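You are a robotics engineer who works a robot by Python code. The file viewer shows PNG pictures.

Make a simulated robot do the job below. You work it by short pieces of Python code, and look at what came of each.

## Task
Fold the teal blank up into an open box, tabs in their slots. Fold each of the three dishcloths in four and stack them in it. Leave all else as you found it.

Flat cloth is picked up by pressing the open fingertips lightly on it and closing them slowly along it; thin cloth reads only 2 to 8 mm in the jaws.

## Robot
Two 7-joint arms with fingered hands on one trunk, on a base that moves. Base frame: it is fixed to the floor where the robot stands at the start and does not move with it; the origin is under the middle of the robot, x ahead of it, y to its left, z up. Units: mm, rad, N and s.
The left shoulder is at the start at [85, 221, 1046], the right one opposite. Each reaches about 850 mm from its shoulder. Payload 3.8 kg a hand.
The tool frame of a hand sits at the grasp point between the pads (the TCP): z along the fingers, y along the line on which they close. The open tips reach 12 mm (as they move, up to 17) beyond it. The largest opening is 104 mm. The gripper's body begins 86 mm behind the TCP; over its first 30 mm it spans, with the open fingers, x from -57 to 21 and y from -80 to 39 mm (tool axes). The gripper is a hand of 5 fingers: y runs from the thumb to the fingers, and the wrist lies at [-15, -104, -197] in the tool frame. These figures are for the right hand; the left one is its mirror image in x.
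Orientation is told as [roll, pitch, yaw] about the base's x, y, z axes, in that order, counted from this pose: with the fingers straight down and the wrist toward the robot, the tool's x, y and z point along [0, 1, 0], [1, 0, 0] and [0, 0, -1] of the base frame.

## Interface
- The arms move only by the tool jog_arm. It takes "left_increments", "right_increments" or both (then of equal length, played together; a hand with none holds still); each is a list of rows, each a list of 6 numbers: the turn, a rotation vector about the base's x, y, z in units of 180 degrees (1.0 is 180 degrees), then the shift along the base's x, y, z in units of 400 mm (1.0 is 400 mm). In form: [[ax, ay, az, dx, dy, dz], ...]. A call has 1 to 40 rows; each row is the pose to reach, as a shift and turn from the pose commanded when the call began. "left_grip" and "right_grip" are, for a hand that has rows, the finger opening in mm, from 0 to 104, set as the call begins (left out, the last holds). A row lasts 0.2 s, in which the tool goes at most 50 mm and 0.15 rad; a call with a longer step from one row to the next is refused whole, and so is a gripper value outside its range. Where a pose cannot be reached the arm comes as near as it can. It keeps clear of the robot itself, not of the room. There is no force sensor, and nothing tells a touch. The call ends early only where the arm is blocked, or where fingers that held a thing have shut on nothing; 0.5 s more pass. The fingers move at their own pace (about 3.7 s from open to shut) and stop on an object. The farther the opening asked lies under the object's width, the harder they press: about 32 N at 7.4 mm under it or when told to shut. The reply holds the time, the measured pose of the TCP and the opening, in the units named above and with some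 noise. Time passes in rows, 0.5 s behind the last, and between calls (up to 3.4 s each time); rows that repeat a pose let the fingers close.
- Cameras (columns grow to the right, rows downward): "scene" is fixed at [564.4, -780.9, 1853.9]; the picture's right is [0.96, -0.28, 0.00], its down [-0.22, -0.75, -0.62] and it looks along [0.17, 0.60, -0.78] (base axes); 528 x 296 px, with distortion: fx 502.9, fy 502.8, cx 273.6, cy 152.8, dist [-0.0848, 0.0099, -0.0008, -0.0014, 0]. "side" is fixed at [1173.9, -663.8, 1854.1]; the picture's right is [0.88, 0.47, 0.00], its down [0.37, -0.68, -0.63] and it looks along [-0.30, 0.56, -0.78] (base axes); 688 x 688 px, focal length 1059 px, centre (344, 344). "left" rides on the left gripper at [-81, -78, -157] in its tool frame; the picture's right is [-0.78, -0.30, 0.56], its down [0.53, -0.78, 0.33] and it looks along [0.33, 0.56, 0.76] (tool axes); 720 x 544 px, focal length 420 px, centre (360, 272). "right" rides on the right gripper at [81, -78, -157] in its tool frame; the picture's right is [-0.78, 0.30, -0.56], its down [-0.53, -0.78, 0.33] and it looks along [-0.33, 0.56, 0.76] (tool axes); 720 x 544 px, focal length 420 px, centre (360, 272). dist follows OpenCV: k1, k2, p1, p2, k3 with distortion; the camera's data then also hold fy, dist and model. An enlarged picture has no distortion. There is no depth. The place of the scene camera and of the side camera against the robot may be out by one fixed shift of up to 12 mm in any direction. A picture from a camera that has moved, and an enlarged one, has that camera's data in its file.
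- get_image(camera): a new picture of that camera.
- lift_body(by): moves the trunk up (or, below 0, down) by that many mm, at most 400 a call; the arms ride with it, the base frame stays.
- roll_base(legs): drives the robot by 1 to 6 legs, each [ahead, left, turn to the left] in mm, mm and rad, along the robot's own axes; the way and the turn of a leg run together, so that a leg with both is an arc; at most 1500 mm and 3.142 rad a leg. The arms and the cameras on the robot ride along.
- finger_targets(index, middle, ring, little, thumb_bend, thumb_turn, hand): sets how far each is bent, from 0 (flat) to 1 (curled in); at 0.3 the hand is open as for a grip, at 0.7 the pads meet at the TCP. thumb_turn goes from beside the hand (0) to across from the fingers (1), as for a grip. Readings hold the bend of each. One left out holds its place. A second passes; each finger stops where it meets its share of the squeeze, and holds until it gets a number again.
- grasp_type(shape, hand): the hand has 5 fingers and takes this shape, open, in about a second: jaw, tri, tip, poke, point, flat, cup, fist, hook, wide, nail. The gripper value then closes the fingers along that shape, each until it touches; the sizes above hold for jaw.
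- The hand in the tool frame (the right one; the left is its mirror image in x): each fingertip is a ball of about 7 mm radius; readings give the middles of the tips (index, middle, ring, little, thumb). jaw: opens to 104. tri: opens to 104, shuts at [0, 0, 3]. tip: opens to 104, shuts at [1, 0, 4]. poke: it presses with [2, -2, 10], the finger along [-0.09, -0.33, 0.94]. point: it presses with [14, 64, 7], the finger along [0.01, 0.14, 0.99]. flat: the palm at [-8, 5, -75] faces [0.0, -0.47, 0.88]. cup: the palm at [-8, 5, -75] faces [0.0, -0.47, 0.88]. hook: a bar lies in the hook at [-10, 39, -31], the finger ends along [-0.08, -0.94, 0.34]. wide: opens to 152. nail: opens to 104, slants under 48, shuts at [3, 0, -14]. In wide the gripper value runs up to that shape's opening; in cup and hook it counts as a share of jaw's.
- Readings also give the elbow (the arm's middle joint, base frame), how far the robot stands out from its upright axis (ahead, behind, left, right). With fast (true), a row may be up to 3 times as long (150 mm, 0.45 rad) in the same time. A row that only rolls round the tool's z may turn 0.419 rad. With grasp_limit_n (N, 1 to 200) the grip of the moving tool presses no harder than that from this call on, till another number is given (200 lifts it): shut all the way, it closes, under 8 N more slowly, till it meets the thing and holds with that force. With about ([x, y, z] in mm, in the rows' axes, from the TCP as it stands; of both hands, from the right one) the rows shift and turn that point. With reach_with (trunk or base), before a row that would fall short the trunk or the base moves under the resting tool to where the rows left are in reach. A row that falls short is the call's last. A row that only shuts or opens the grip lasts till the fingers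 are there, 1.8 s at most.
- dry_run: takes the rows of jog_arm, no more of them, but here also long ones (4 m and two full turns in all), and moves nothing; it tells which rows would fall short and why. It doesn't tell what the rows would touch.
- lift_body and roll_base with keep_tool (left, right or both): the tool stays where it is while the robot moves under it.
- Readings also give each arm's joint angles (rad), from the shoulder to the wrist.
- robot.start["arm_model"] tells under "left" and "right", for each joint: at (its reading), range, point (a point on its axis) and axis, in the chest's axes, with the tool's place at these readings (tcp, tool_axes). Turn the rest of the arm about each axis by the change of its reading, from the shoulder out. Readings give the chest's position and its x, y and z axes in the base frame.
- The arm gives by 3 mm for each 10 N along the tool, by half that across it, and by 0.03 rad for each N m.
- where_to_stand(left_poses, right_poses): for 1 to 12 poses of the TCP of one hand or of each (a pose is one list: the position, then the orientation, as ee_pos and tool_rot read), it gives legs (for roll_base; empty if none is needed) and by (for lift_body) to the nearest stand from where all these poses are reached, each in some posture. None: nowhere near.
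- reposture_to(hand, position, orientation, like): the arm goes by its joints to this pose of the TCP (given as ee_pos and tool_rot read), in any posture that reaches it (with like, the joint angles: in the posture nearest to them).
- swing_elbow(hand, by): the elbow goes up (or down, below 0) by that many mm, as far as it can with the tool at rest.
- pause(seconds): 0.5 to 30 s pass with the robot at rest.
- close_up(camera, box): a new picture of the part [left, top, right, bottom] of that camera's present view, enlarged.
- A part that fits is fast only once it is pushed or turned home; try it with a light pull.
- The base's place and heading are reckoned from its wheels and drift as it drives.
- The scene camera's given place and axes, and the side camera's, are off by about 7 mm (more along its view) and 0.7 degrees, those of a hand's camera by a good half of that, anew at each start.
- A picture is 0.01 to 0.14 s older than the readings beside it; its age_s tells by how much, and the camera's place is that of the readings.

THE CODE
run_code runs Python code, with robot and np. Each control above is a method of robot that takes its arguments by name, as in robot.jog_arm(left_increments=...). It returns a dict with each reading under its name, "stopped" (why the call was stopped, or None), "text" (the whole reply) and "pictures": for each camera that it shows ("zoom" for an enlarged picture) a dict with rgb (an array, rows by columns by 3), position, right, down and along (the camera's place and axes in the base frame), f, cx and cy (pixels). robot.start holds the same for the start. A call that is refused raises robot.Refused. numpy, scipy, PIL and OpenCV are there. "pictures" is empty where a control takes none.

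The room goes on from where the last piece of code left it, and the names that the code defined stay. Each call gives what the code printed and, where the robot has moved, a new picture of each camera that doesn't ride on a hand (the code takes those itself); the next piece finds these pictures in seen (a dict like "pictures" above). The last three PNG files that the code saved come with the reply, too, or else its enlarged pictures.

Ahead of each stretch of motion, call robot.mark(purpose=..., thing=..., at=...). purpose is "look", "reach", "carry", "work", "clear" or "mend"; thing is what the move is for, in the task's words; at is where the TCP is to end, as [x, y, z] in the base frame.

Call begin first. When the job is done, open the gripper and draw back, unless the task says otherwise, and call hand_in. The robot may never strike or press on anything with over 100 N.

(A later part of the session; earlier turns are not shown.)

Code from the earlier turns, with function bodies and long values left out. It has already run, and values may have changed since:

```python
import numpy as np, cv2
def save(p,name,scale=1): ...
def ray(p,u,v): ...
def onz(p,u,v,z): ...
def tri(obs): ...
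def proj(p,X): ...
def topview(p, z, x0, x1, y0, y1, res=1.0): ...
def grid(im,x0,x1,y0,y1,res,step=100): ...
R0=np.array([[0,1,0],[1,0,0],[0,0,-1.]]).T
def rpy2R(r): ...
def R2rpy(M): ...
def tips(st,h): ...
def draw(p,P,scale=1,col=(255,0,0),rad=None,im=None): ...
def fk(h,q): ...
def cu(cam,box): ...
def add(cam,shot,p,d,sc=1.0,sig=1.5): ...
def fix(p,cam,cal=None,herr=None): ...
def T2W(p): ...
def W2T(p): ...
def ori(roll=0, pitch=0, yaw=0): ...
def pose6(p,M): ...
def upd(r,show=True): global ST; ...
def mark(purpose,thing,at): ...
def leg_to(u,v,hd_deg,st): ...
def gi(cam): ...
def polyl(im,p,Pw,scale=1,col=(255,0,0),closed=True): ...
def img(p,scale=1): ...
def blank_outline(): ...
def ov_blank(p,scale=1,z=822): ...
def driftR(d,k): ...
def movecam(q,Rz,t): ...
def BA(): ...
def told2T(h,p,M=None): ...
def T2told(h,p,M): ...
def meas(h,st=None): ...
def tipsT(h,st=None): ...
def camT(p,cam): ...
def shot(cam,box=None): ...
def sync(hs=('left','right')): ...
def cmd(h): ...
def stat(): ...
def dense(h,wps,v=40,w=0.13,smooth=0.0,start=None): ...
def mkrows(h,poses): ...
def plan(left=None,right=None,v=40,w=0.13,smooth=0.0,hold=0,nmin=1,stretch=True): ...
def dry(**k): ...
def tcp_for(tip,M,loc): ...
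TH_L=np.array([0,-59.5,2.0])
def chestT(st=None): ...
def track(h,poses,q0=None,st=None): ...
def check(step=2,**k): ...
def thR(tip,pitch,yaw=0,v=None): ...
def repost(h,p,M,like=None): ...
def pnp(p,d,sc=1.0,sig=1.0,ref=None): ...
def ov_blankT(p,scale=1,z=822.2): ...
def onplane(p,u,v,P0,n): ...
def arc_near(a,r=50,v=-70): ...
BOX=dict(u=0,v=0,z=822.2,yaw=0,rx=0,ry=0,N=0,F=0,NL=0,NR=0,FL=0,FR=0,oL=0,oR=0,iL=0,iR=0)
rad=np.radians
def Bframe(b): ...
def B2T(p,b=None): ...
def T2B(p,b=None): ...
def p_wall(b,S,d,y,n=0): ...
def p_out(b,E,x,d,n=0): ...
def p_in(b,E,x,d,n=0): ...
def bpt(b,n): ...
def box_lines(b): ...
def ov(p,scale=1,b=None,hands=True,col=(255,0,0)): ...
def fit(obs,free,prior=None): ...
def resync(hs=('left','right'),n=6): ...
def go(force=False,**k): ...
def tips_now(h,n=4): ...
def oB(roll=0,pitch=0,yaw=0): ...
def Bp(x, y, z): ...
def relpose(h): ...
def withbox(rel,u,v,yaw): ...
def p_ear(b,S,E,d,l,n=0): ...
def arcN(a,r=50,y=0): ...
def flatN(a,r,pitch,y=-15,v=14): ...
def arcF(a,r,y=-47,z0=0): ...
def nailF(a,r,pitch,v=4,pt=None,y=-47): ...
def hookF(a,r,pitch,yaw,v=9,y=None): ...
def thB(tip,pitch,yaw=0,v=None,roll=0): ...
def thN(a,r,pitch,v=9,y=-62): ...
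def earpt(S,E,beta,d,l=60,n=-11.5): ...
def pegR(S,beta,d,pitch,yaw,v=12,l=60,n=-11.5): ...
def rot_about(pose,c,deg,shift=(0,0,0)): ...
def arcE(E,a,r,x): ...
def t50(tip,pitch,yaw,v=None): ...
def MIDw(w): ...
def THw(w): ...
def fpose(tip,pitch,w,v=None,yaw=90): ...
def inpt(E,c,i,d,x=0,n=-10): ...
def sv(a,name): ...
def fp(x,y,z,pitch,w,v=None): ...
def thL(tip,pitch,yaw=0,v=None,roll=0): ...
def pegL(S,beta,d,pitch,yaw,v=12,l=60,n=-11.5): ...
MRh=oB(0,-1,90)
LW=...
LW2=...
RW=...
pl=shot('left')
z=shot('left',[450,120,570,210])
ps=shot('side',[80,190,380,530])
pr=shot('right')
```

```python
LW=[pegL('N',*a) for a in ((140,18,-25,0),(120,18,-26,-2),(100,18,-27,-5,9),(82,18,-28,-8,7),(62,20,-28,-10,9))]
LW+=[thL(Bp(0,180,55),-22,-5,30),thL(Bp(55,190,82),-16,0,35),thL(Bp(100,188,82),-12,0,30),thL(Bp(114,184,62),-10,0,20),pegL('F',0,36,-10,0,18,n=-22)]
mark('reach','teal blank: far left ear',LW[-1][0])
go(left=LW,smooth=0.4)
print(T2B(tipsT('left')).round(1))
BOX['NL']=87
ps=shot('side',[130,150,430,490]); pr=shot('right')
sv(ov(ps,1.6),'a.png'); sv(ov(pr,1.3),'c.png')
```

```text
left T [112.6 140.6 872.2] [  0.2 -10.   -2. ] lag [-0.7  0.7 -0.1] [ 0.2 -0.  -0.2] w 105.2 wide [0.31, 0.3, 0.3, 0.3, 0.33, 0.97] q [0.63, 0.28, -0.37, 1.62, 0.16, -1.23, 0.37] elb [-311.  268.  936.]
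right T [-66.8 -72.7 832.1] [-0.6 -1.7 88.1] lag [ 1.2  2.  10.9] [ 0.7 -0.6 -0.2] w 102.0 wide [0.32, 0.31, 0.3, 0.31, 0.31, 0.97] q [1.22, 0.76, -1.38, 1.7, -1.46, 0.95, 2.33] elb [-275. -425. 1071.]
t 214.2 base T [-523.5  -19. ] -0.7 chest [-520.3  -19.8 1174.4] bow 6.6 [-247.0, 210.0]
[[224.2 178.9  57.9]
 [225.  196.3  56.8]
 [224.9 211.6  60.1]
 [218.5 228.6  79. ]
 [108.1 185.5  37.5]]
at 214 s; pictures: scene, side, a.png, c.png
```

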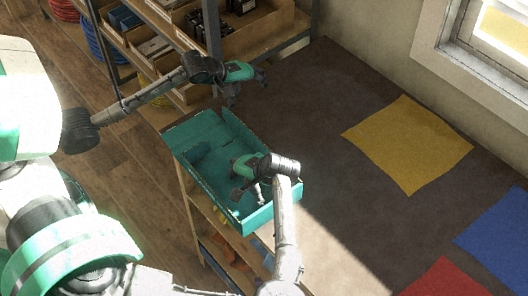

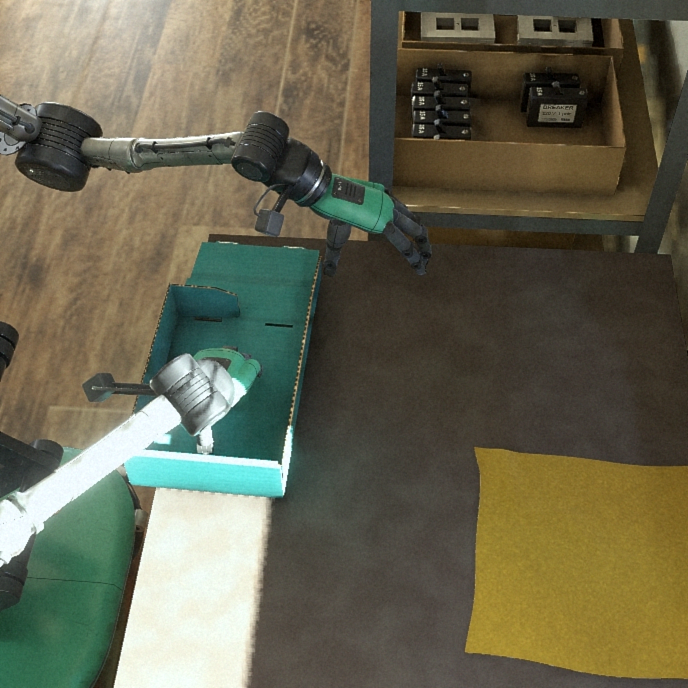

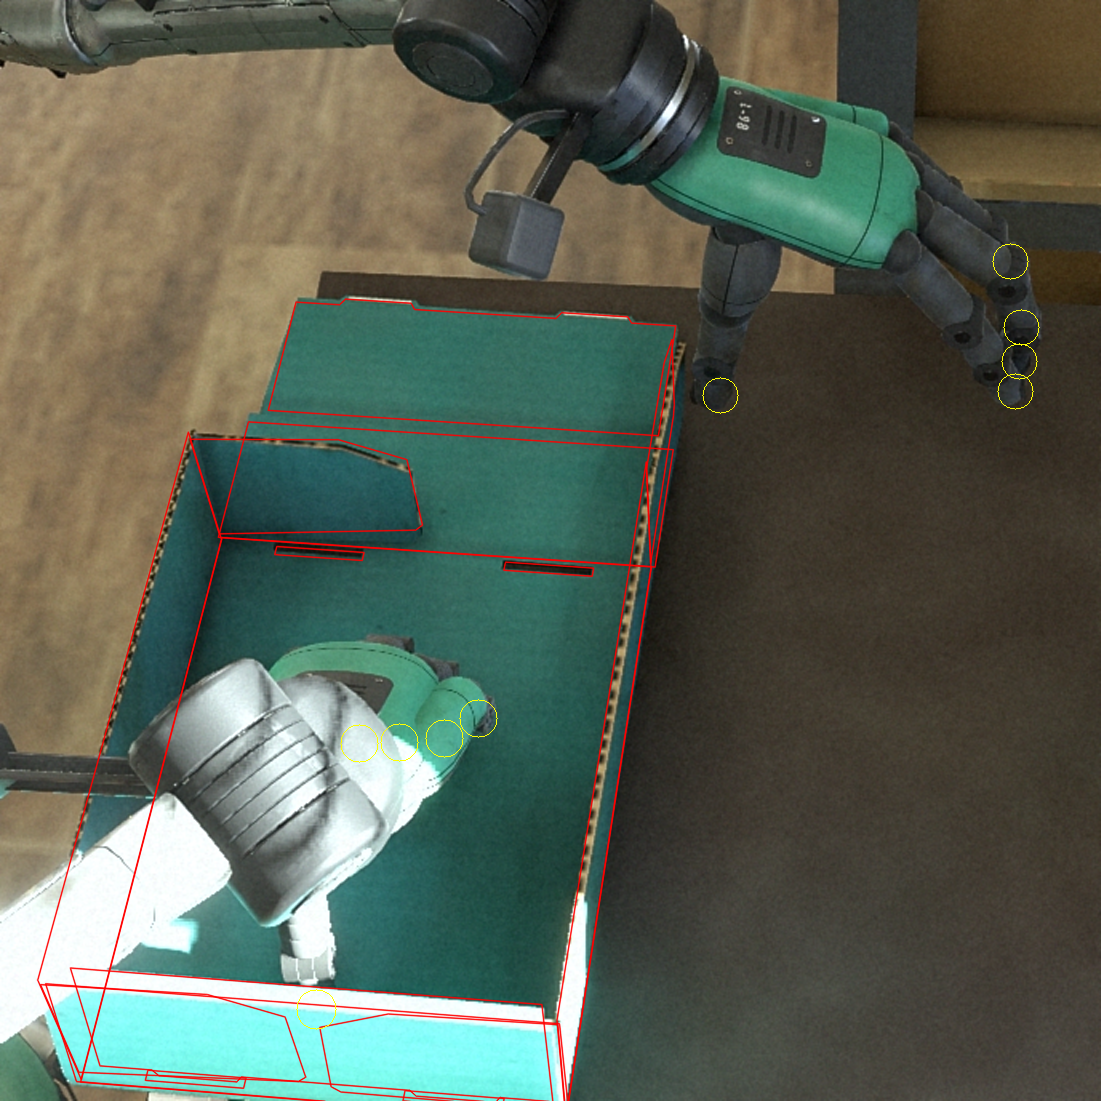

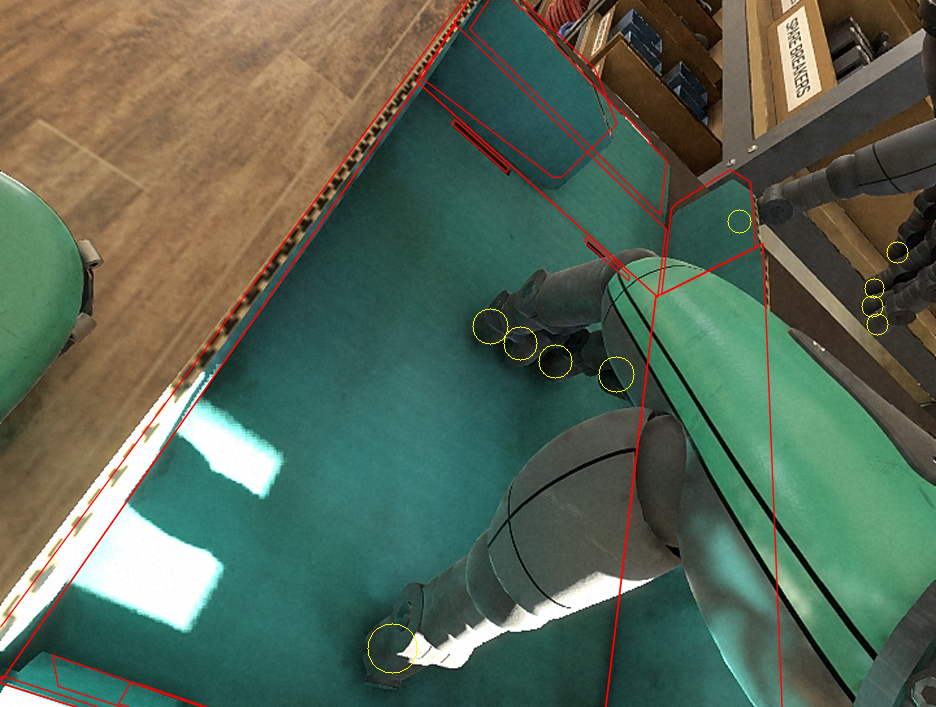

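```python
LW2=[pegL('F',*a) for a in ((10,35,-10,-2),(30,34,-10,-6),(50,32,-10,-11),(70,30,-10,-17),(90,28,-10,-23),(110,25,-11,-28),(130,22,-12,-30),(145,20,-13,-30),(164,18,-14,-30))]
mark('work','teal blank: far left ear',LW2[-1][0])
go(left=LW2,smooth=0.4)
BOX['FL']=163
ps0=shot('side',[130,150,430,490]); im0=ov(ps0,1.4); sv(im0,'a.png')
print(T2B(tipsT('left')).round(1))
```

```text
left T [ 49.1  -1.1 858.9] [  0.2 -13.9 -32. ] lag [-1.4  0.4  0.1] [ 0.2 -0.  -0.2] w 95.2 wide [0.31, 0.3, 0.3, 0.3, 0.37, 0.97] q [0.56, 0.26, -0.55, 1.73, 0.41, -1.08, 0.07] elb [-329.  259.  923.]
right T [-66.9 -72.8 832. ] [-0.6 -1.7 88.1] lag [ 1.1  2.  10.8] [ 0.7 -0.6 -0.2] w 102.2 wide [0.32, 0.31, 0.3, 0.31, 0.31, 0.97] q [1.22, 0.76, -1.38, 1.69, -1.46, 0.95, 2.33] elb [-274. -425. 1071.]
t 218.2 base T [-523.5  -19. ] -0.7 chest [-520.4  -20.  1175. ] bow 6.6 [-247.0, 210.0]
[[153.3   7.5  48.5]
 [162.7  22.1  47.5]
 [170.1  35.5  50.8]
 [172.   54.1  69.2]
 [ 60.9  68.2  21.7]]
at 218 s; pictures: scene, side, a.png
```

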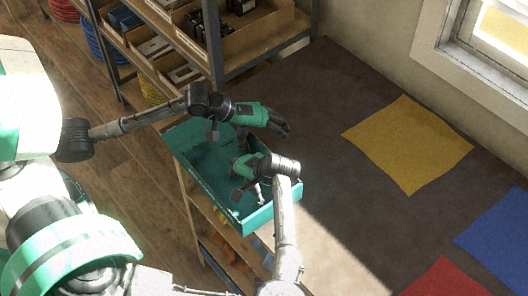

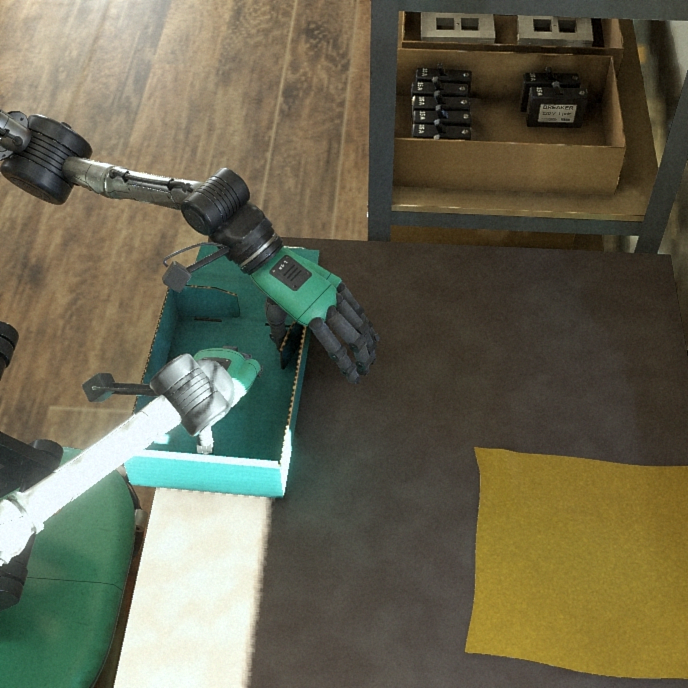

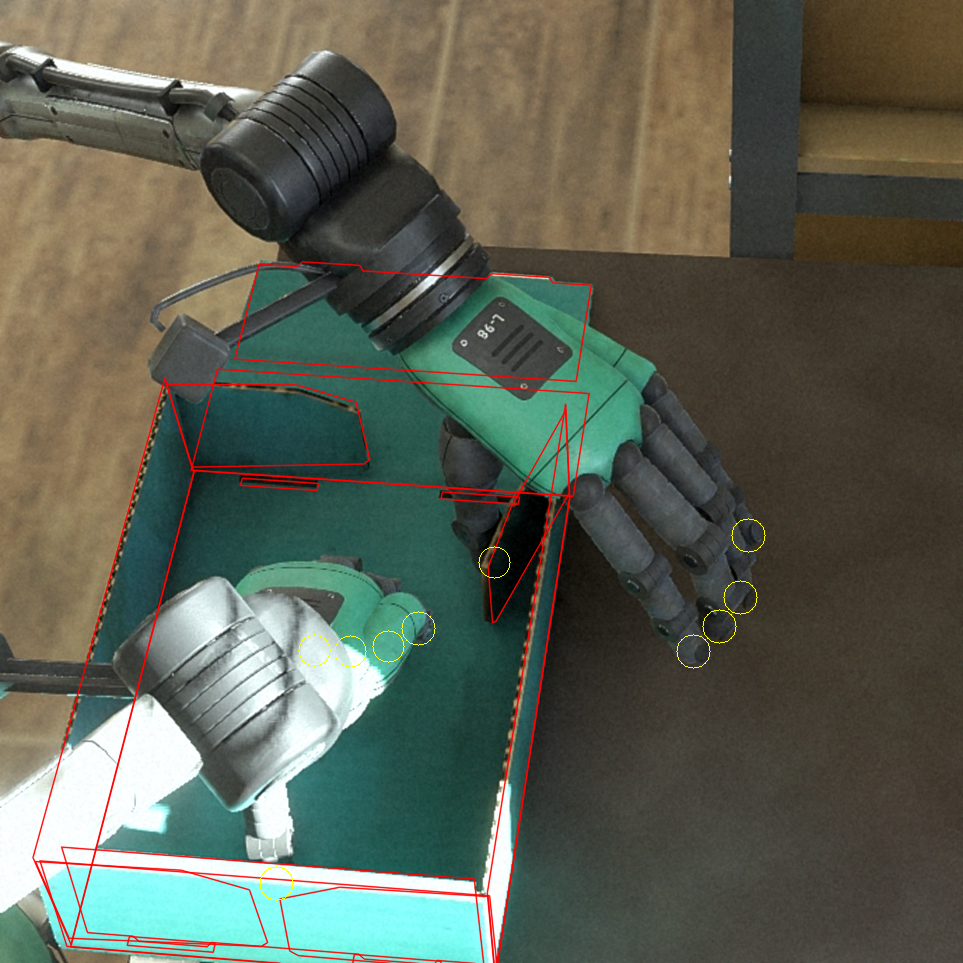

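```python
def MIDL(w): return MIDw(w)*[-1,1,1]
def fL(tip,pitch,w,v=None,yaw=-90): M=oB(0,pitch,yaw); return (tcp_for(tip,M,MIDL(w)),M)+((v,) if v else ())
LW=[pegL('F',*a) for a in ((140,18,-13,-30),(120,18,-12,-30),(100,18,-11,-30,9),(82,18,-10,-30,7),(62,20,-10,-30,9))]+[thL(Bp(35,185,55),-12,-33,22),thL(Bp(25,215,95),-16,-40,30)]
mark('clear','teal blank: far left ear',LW[-1][0])
go(left=LW,smooth=0.4,show=False)
P,M=cmd('right')
LW=[thL(Bp(20,290,95),-26,-60,35),thL(Bp(12,370,50),-40,-80,35),fL(Bp(14,345,72),-48,104,35)]
RW=[(P+[24,50,0],M,6)]
mark('carry','teal blank',RW[-1][0])
go(left=LW,right=RW,smooth=0.7)
BOX.update(FL=85,u=BOX['u']+23,v=BOX['v']+49)
print(tipsT('left').round(1))
ps=shot('side',[100,130,420,500]); pl=shot('left')
sv(ov(ps,1.6),'a.png'); sv(ov(pl,1.3),'c.png')
```

```text
Traceback (most recent call last):
  File "code105", line 11, in <module>
    go(left=LW,right=RW,smooth=0.7)
    ~~^^^^^^^^^^^^^^^^^^^^^^^^^^^^^
  File "code28", line 21, in go
    if 'every row is in reach' not in r['text'] and not force: raise Exception('NOT MOVED (%d rows): '%n+r['text'].split('\nleft fingertips')[0].split('\nright fingertips')[0])
                                                               ^^^^^^^^^^^^^^^^^^^^^^^^^^^^^^^^^^^^^^^^^^^^^^^^^^^^^^^^^^^^^^^^^^^^^^^^^^^^^^^^^^^^^^^^^^^^^^^^^^^^^^^^^^^^^^^^^
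Exception: NOT MOVED (10 rows): left hand would fall short: row 10 (row 10: joint 6 at its end (1 is at the shoulder); short by 16.0 mm and 0.035 rad; the last pose is in reach with the trunk moved by -100.0 mm; with reach_with the robot looks for a place from which the rows are in reach)
at 222 s; pictures: scene, side
```

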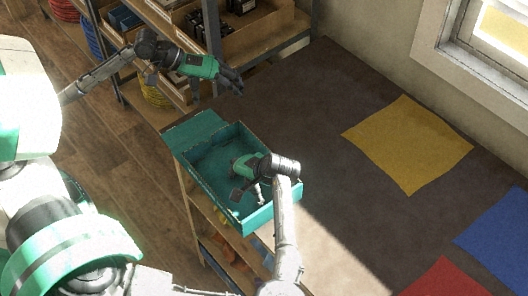

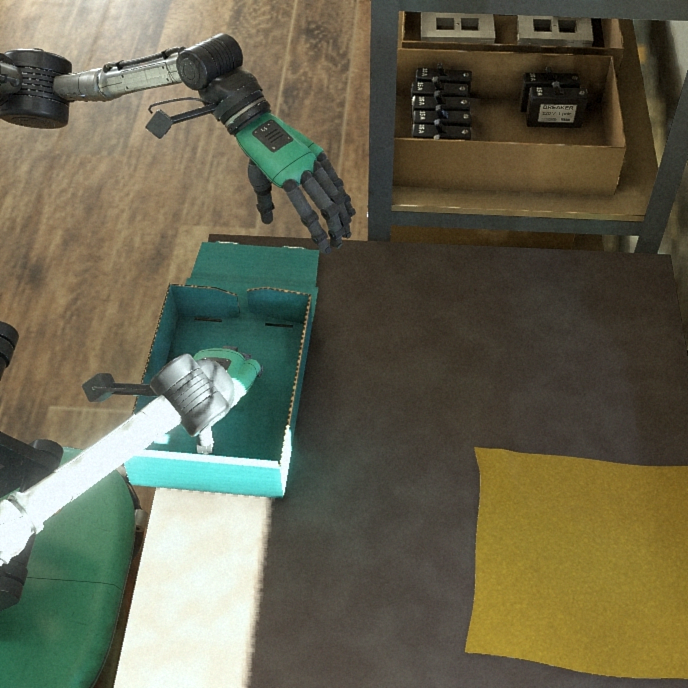

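```python
BOX.update(FL=86,NL=87)
B0=dict(BOX)
def flapL(y0,p0,w0=104):
    return [fL(Bp(8,290,-22),p0,w0,25,y0),fL(Bp(8,243,-24),p0,w0,12,y0),fL(arcE('L',0,117,8)+[0,0,-8],p0,w0,8,y0),fL(inpt('L',12,0,46,x=6,n=-14),p0,w0,10,y0-3),fL(inpt('L',25,4,47,x=4,n=-13),p0+2,w0,14,(y0*2-90)/3),
      fL(inpt('L',40,9,48,n=-12),-43,w0,16,(y0-180)/3),fL(inpt('L',56,16,49),-42,w0,16,-88),fL(inpt('L',73,26,50),-41,w0,16),fL(inpt('L',90,40,51),-39,80,14),fL(inpt('L',91,65,50),-35,72,9),fL(inpt('L',90,90,46),-28,60,8),fL(inpt('L',88,120,40),-17,45,8),fL(inpt('L',88,150,37),-6,30,6),fL(inpt('L',90,180,38),0,12,6)]
for du,dz,y0,p0 in [(23,90,-75,-46),(23,90,-65,-46),(0,90,-75,-46),(23,40,-65,-44),(23,0,-60,-42)]:
    BOX.update(u=B0['u']+du,v=B0['v']+50)
    W=[thL(Bp(0,250,95),-26,-55,35),thL(Bp(-10,340,30),-40,y0,35)]+flapL(y0,p0)
    ps_=plan(left=W)['left']; o=track('left',[(p+[0,0,dz*min(1,i/6)],M) for i,(p,M) in enumerate(ps_)])
    q=np.array([x[0] for x in o]); print(du,dz,y0,p0,'maxerr',round(max(x[1] for x in o),1),'dmax',round(max(x[3] for x in o)),'qmin',q.min(0).round(2),'qmax',q.max(0).round(2))
BOX.update(B0)
```

```text
23 90 -75 -46 maxerr 0.0 dmax 589 qmin [ 0.4  0.7 -0.6  0.8  1.2 -1.8 -1.7] qmax [ 0.9  0.8  0.2  1.9  2.1 -1.2 -0.5]
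23 90 -65 -46 maxerr 0.0 dmax 557 qmin [ 0.2  0.5 -0.5  1.1  1.2 -1.8 -1.6] qmax [ 0.8  0.7  0.3  1.9  2.1 -1.2 -0.5]
0 90 -75 -46 maxerr 0.0 dmax 574 qmin [ 0.3  0.7 -0.5  1.   1.2 -1.8 -1.7] qmax [ 0.8  0.8  0.2  1.9  2.1 -1.2 -0.5]
23 40 -65 -44 maxerr 0.0 dmax 577 qmin [ 0.3  0.5 -0.5  1.   1.2 -1.8 -1.7] qmax [ 0.8  0.7  0.3  1.9  2.  -1.2 -0.5]
23 0 -60 -42 maxerr 0.0 dmax 575 qmin [ 0.2  0.5 -0.5  1.   1.2 -1.8 -1.8] qmax [ 0.7  0.7  0.3  1.9  2.  -1.2 -0.5]
at 222 s; pictures: none, as the robot has not moved
```

```python
P,M=cmd('right')
BOX.update(u=B0['u']+23,v=B0['v']+50)
LW=[thL(Bp(-5,250,95),-26,-52,35),thL(Bp(-15,330,40),-38,-60,35),fL(Bp(10,300,10),-42,104,30,-62),fL(Bp(10,285,-34),-42,104,22,-62)]
RW=[(P+[24,51,0],M,6)]
mark('carry','teal blank',RW[-1][0])
go(left=LW,right=RW,smooth=0.7,stretch=False)
print(T2B(tipsT('left')).round(1))
ps=shot('side',[100,130,420,500]); pl=shot('left')
sv(ov(ps,1.6),'a.png'); sv(ov(pl,1.3),'c.png')
```

```text
left T [-48.3 330.8 752.9] [  0.3 -42.1 -64. ] lag [-0.4 -0.6  1.1] [ 0.  -0.3 -0. ] w 103.5 wide [0.31, 0.3, 0.3, 0.3, 0.31, 0.97] q [0.34, 0.56, 0.22, 0.89, 1.87, -1.57, -1.84] elb [-391.  359.  939.]
right T [-43.6 -24.3 832.1] [-0.5 -2.2 88.2] lag [ 0.4 -0.5 10.9] [ 1.2 -0.6 -0.1] w 101.0 wide [0.32, 0.35, 0.3, 0.31, 0.24, 0.96] q [1.24, 0.59, -1.39, 1.54, -1.48, 0.95, 2.36] elb [-246. -382. 1064.]
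t 224.5 base T [-523.5  -19. ] -0.7 chest [-520.6  -21.2 1174.6] bow 6.6 [-247.0, 210.0]
[[  -6.9  277.2  -31.7]
 [   9.   284.3  -32.2]
 [  21.6  293.1  -29.4]
 [  29.4  314.8  -16.8]
 [ -42.3  358.2 -110.1]]
at 225 s; pictures: scene, side, a.png, c.png
```

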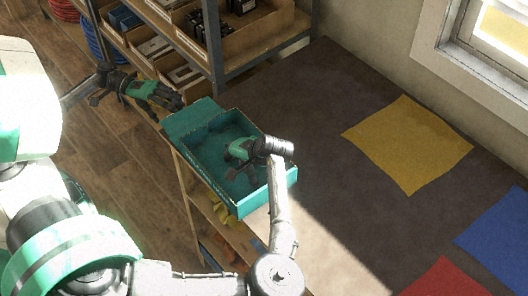

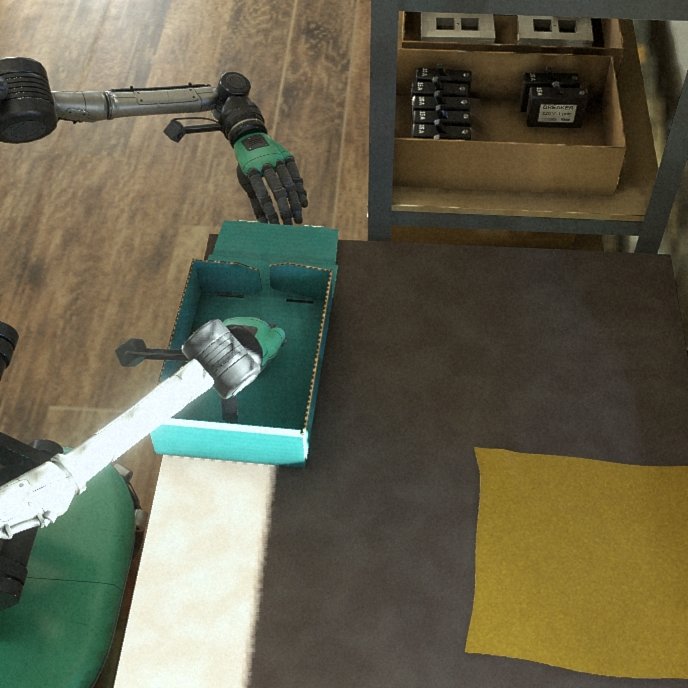

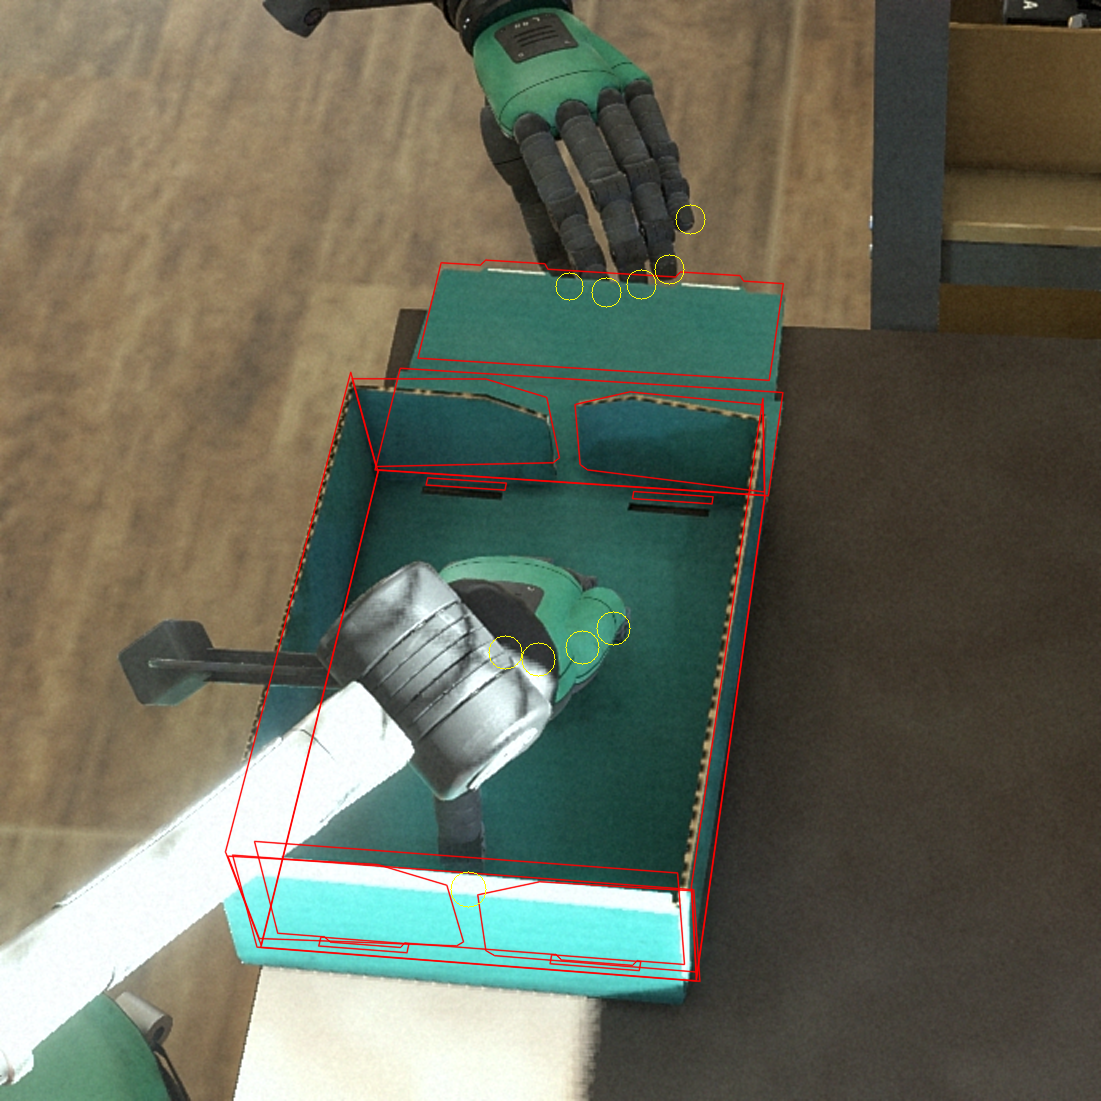

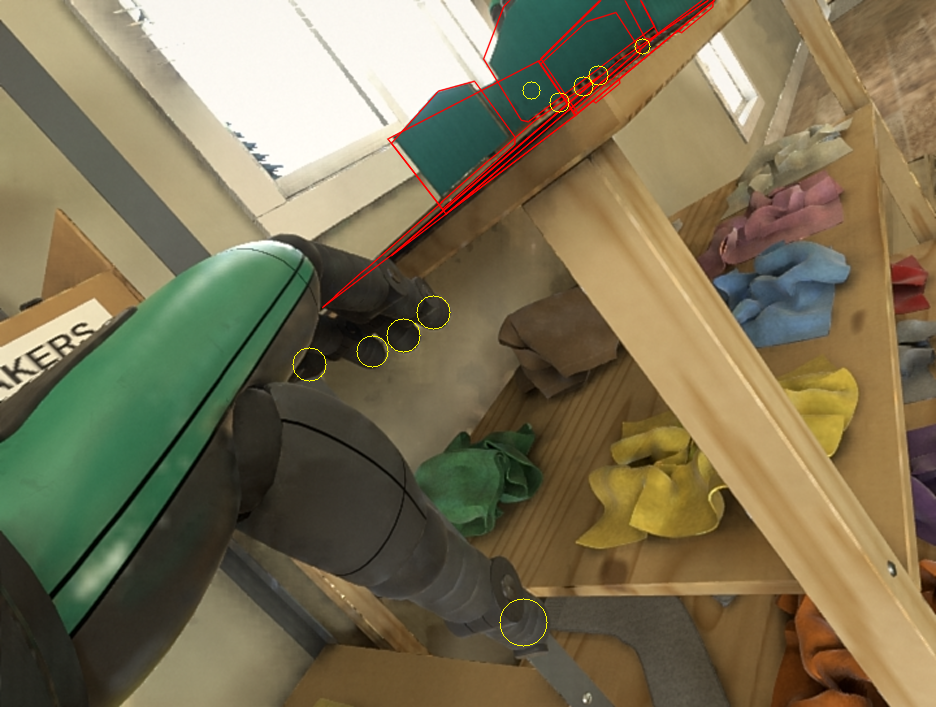

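```python
fit([(ps,1.6,dict(slotONL=(423,489),slotINL=(503,494),slotIFL=(628,507),slotOFL=(709,513),innerNL=(441,268),innerFL=(783,292),wallNL=(351,385),wallFL=(762,419),earANL=(548,420),earAFL=(577,405)))],['u','v','yaw','N','F','NL','FL'])
print('table edge y_B',T2B(np.array([-30,242,820.])), onz(ps,400/1.6,310/1.6,820), onz(ps,850/1.6,329/1.6,820))
print(T2B(tipsT('left')).round(1),T2B(tipsT('right')).round(1))
sv(ov(ps,1.6),'a.png')
```

```text
{'u': -38.3, 'v': 3.7, 'yaw': -2.5, 'N': 88.3, 'F': 88.2, 'NL': 89.8, 'FL': 82.9} rms 1.02 [('wallFL', np.float64(3.4))]
table edge y_B [ -2.1 238.5  -2.2] [-123.6  240.4  820. ] [ 85.3 239.8 820. ]
[[  -8.4  283.5  -31.7]
 [   7.4  290.8  -32.2]
 [  19.9  299.8  -29.4]
 [  27.4  321.5  -16.8]
 [ -44.9  364.  -110.1]] [[-10.   28.6   8.4]
 [  4.5  25.3   9.7]
 [ 22.1  31.9  11.5]
 [ 37.4  27.4  31.7]
 [ -4.2 -91.4   8.5]]
at 225 s; pictures: a.png
```

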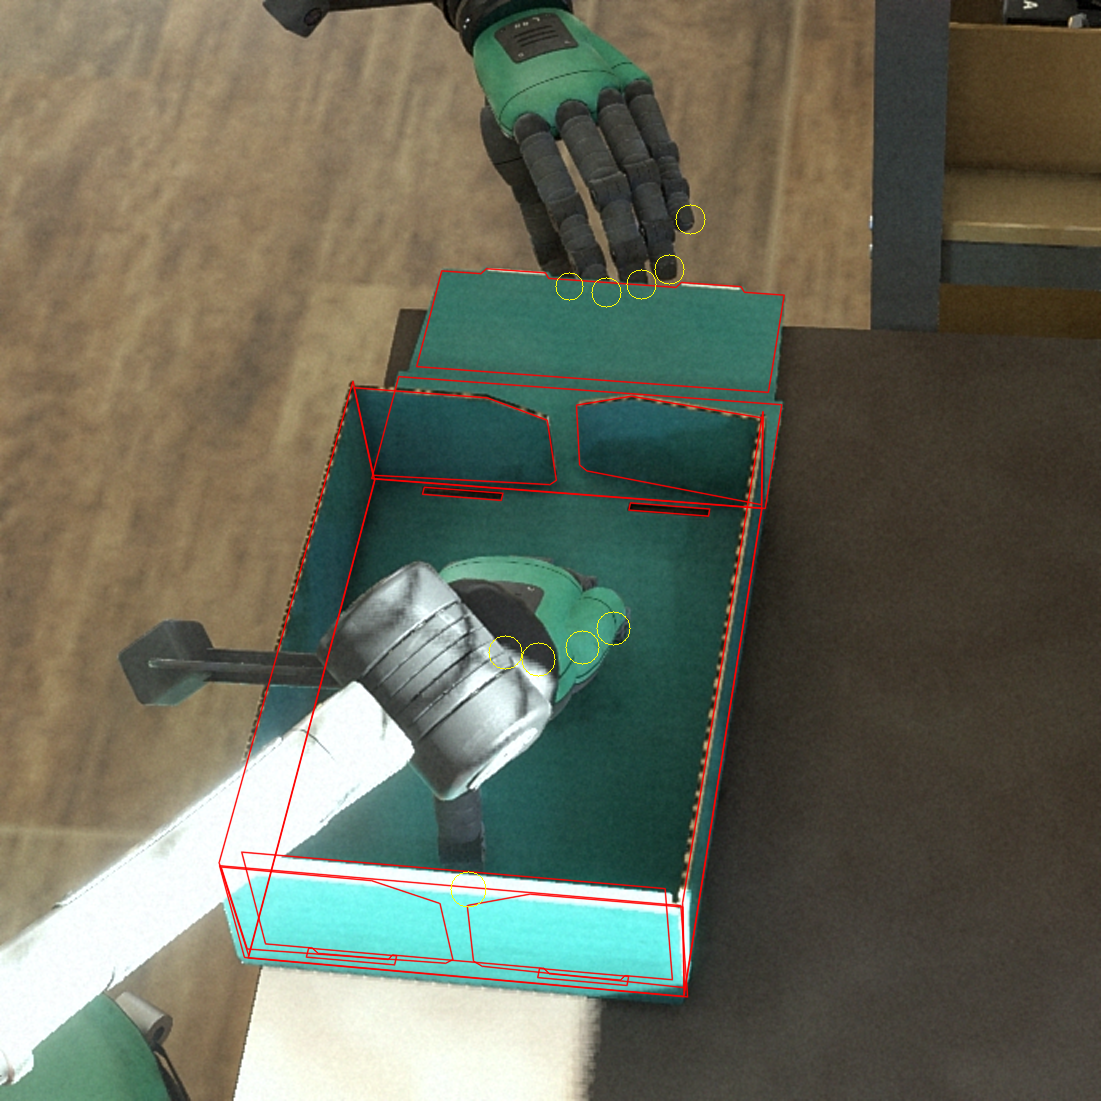

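```python
P,M=cmd('right'); BOX.update(u=BOX['u']+2.5,v=BOX['v']+5.5)
def fl(c,i,d,p,w,v,yaw=-90,n=-10,x=0): return fL(inpt('L',c,i,d,x=x,n=n)+oB(0,0,0)@R0.T@np.array([0,17*np.cos(rad(yaw)),0]),p,w,v,yaw)
LA=[fL(Bp(8,251,-33),-42,104,10,-62)]
mark('reach','teal blank: left end flap',LA[-1][0])
go(left=LA,right=[(P+[3,7,0],M,3)],show=False)
LB=[fL(Bp(8,251,-8),-42,104,8,-62),fL(Bp(8,250,12),-42,104,9,-63),fl(22,3,46,-42,104,12,-68,-13,7),fl(38,8,47,-42,104,15,-76,-13,5),fl(55,16,48,-42,104,15,-85,-12,3),fl(73,26,49,-41,104,14,-90,-11)]
for p_,M_,_ in LB: print(T2B(p_+M_@[-6,59,3]).round(),T2B(p_+M_@TH_L).round())
mark('work','teal blank: left end flap',LB[-1][0])
go(left=LB,smooth=0.5)
BOX.update(oL=73,iL=26)
ps=shot('side',[100,130,420,500]); pl=shot('left'); pr=shot('right')
sv(ov(ps,1.6),'a.png'); sv(ov(pl,1.3),'c.png'); sv(ov(pr,1.3),'b.png')
```

```text
[ -8. 244.  -7.] [-44. 325. -86.]
[ -8. 243.  13.] [-43. 325. -66.]
[ -9. 239.  35.] [-37. 323. -44.]
[-12. 224.  69.] [-28. 311. -10.]
[-14. 193. 100.] [-16. 282.  21.]
[-17. 149. 118.] [-11. 239.  41.]
left T [-39.5 204.6 904.1] [  0.1 -40.6 -92.5] lag [-1.  -0.6  0.6] [ 0.4 -0.1  0.1] w 105.0 wide [0.31, 0.3, 0.3, 0.3, 0.3, 0.97] q [0.57, 0.54, -0.02, 1.24, 1.88, -1.78, -1.45] elb [-337.  348.  959.]
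right T [-40.6 -17.1 832.1] [-0.5 -2.3 88.1] lag [ 0.3 -0.3 10.9] [ 1.3 -0.6 -0.2] w 101.0 wide [0.32, 0.35, 0.3, 0.31, 0.24, 0.96] q [1.25, 0.56, -1.39, 1.52, -1.48, 0.95, 2.36] elb [-243. -375. 1064.]
t 229.6 base T [-523.5  -19. ] -0.7 chest [-520.8  -21.4 1175.4] bow 6.5 [-247.0, 210.0]
at 230 s; pictures: scene, side, a.png, c.png, b.png
```

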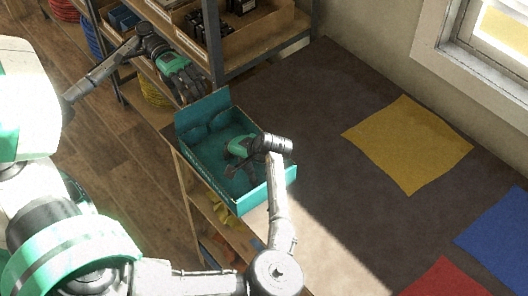

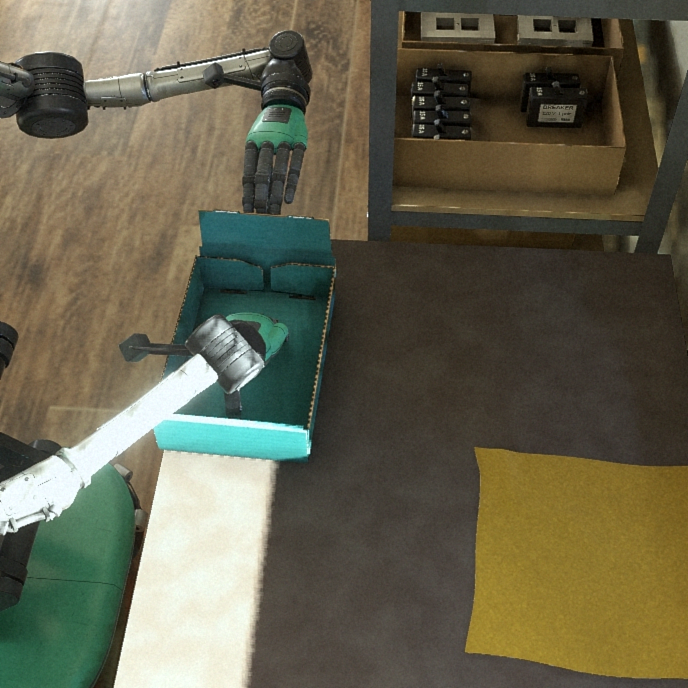

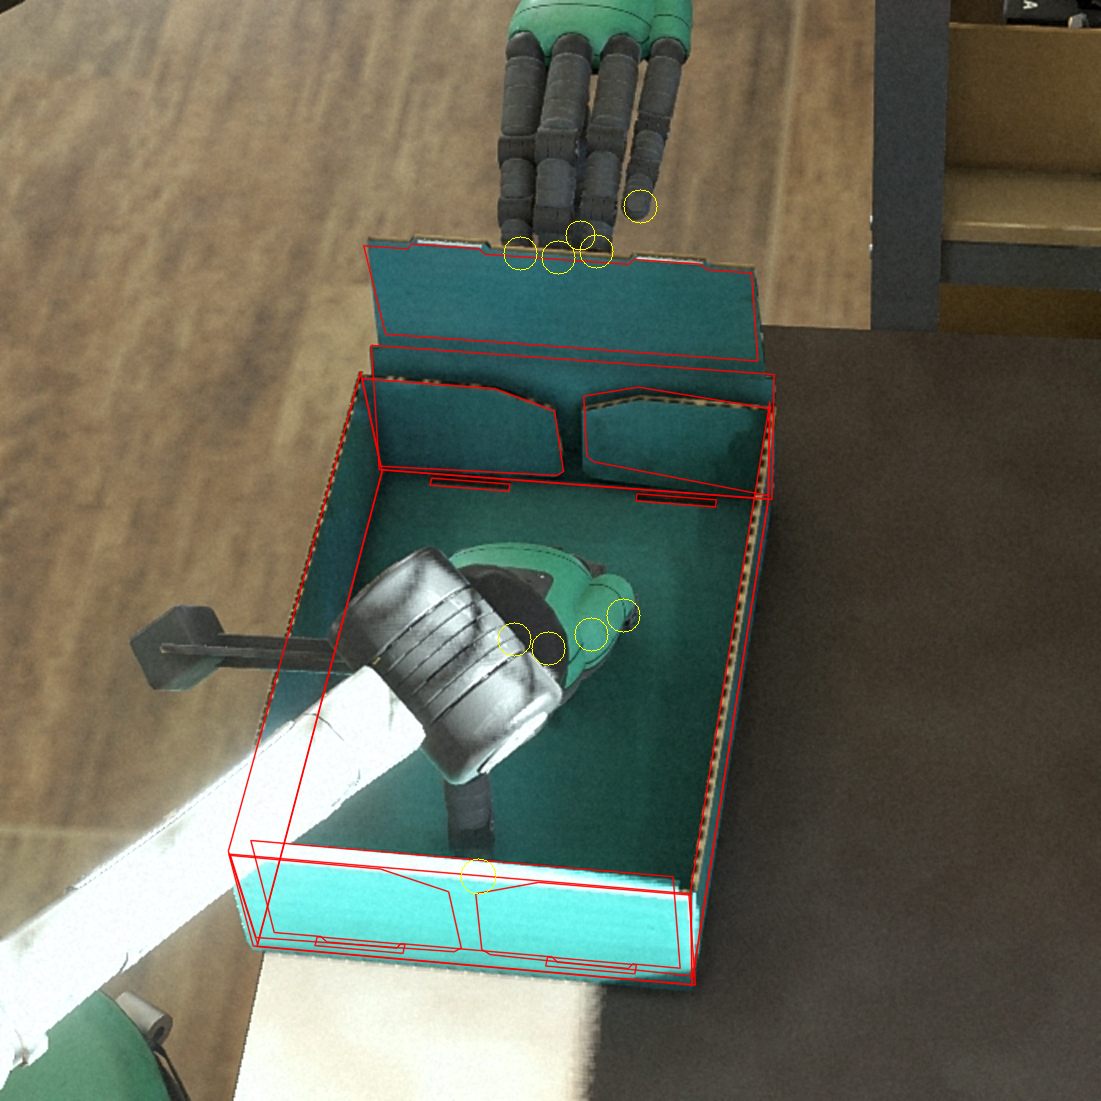

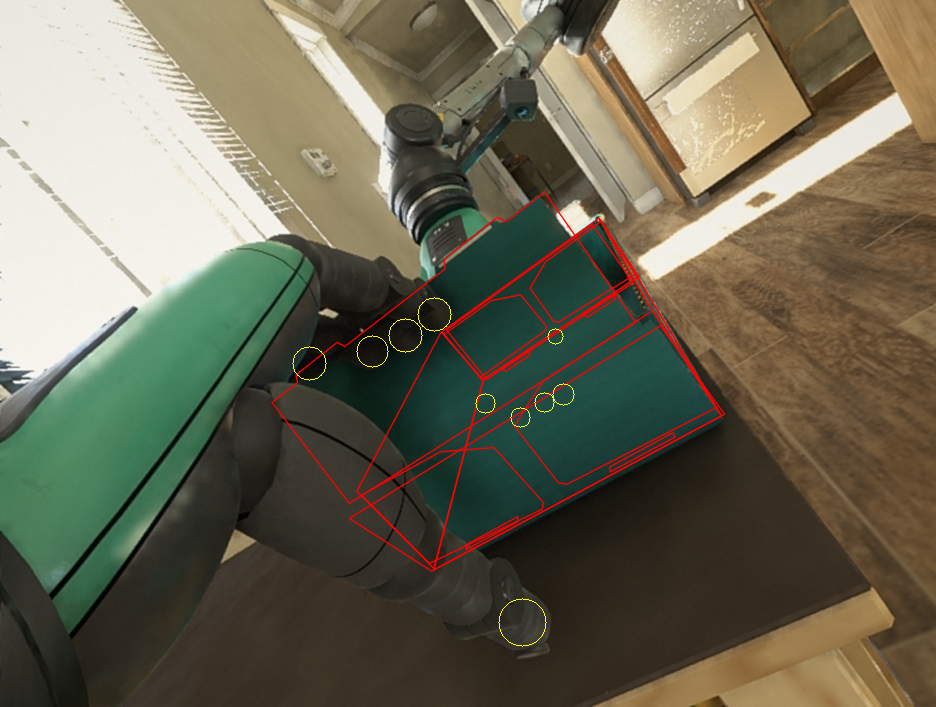

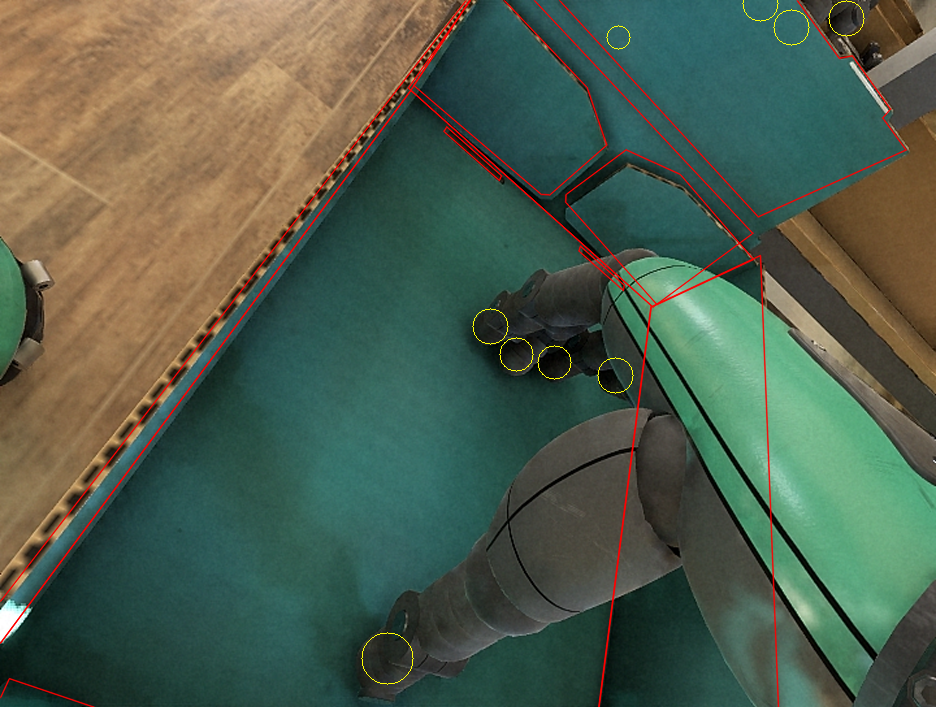

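```python
LB=[fl(88,36,50,-40,86,10),fl(92,52,50,-37,64,8),fl(92,72,48,-32,64,7),fl(89,92,45,-27,64,6),fl(84,112,42,-21,64,5)]
for p_,M_,_ in LB: print(T2B(p_+M_@MIDL(64)).round(),T2B(p_+M_@THw(64)).round())
mark('work','teal blank: left inner wall',LB[-1][0])
go(left=LB,lg=64,smooth=0.6)
BOX.update(oL=85,iL=110,FL=90)
print(T2B(tipsT('left')).round(1))
ps=shot('side',[100,130,420,500]); pl=shot('left'); pr=shot('right')
sv(ov(ps,1.6),'a.png'); sv(ov(pl,1.3),'c.png'); sv(ov(pr,1.3),'b.png')
```

```text
[  0. 116. 109.] [-11. 176.  60.]
[ -0.  86. 106.] [-11. 150.  60.]
[ 0. 77. 91.] [-11. 144.  50.]
[ 0. 77. 77.] [-11. 148.  42.]
[-0. 85. 65.] [-11. 158.  38.]
left T [-42.7 131.8 878.1] [  0.3 -21.2 -92.8] lag [-1.1 -0.2  1.4] [-0.2 -0.3 -0.2] w 65.0 wide [0.45, 0.45, 0.45, 0.46, 0.45, 0.99] q [0.56, 0.53, -0.23, 1.52, 1.6, -1.6, -1.25] elb [-338.  342.  953.]
right T [-40.6 -17.1 832.1] [-0.5 -2.2 88.2] lag [ 0.3 -0.3 10.9] [ 1.2 -0.5 -0.1] w 101.0 wide [0.32, 0.35, 0.3, 0.31, 0.24, 0.97] q [1.25, 0.56, -1.39, 1.52, -1.48, 0.95, 2.36] elb [-243. -375. 1063.]
t 233.1 base T [-523.5  -19. ] -0.7 chest [-520.9  -21.5 1174.7] bow 6.5 [-247.0, 210.0]
[[-18.3  85.   66.3]
 [ -1.9  83.7  66.7]
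 [ 14.9  85.4  70.7]
 [ 29.7  88.   82.3]
 [-12.7 158.4  38.6]]
at 233 s; pictures: scene, side, a.png, c.png, b.png
```

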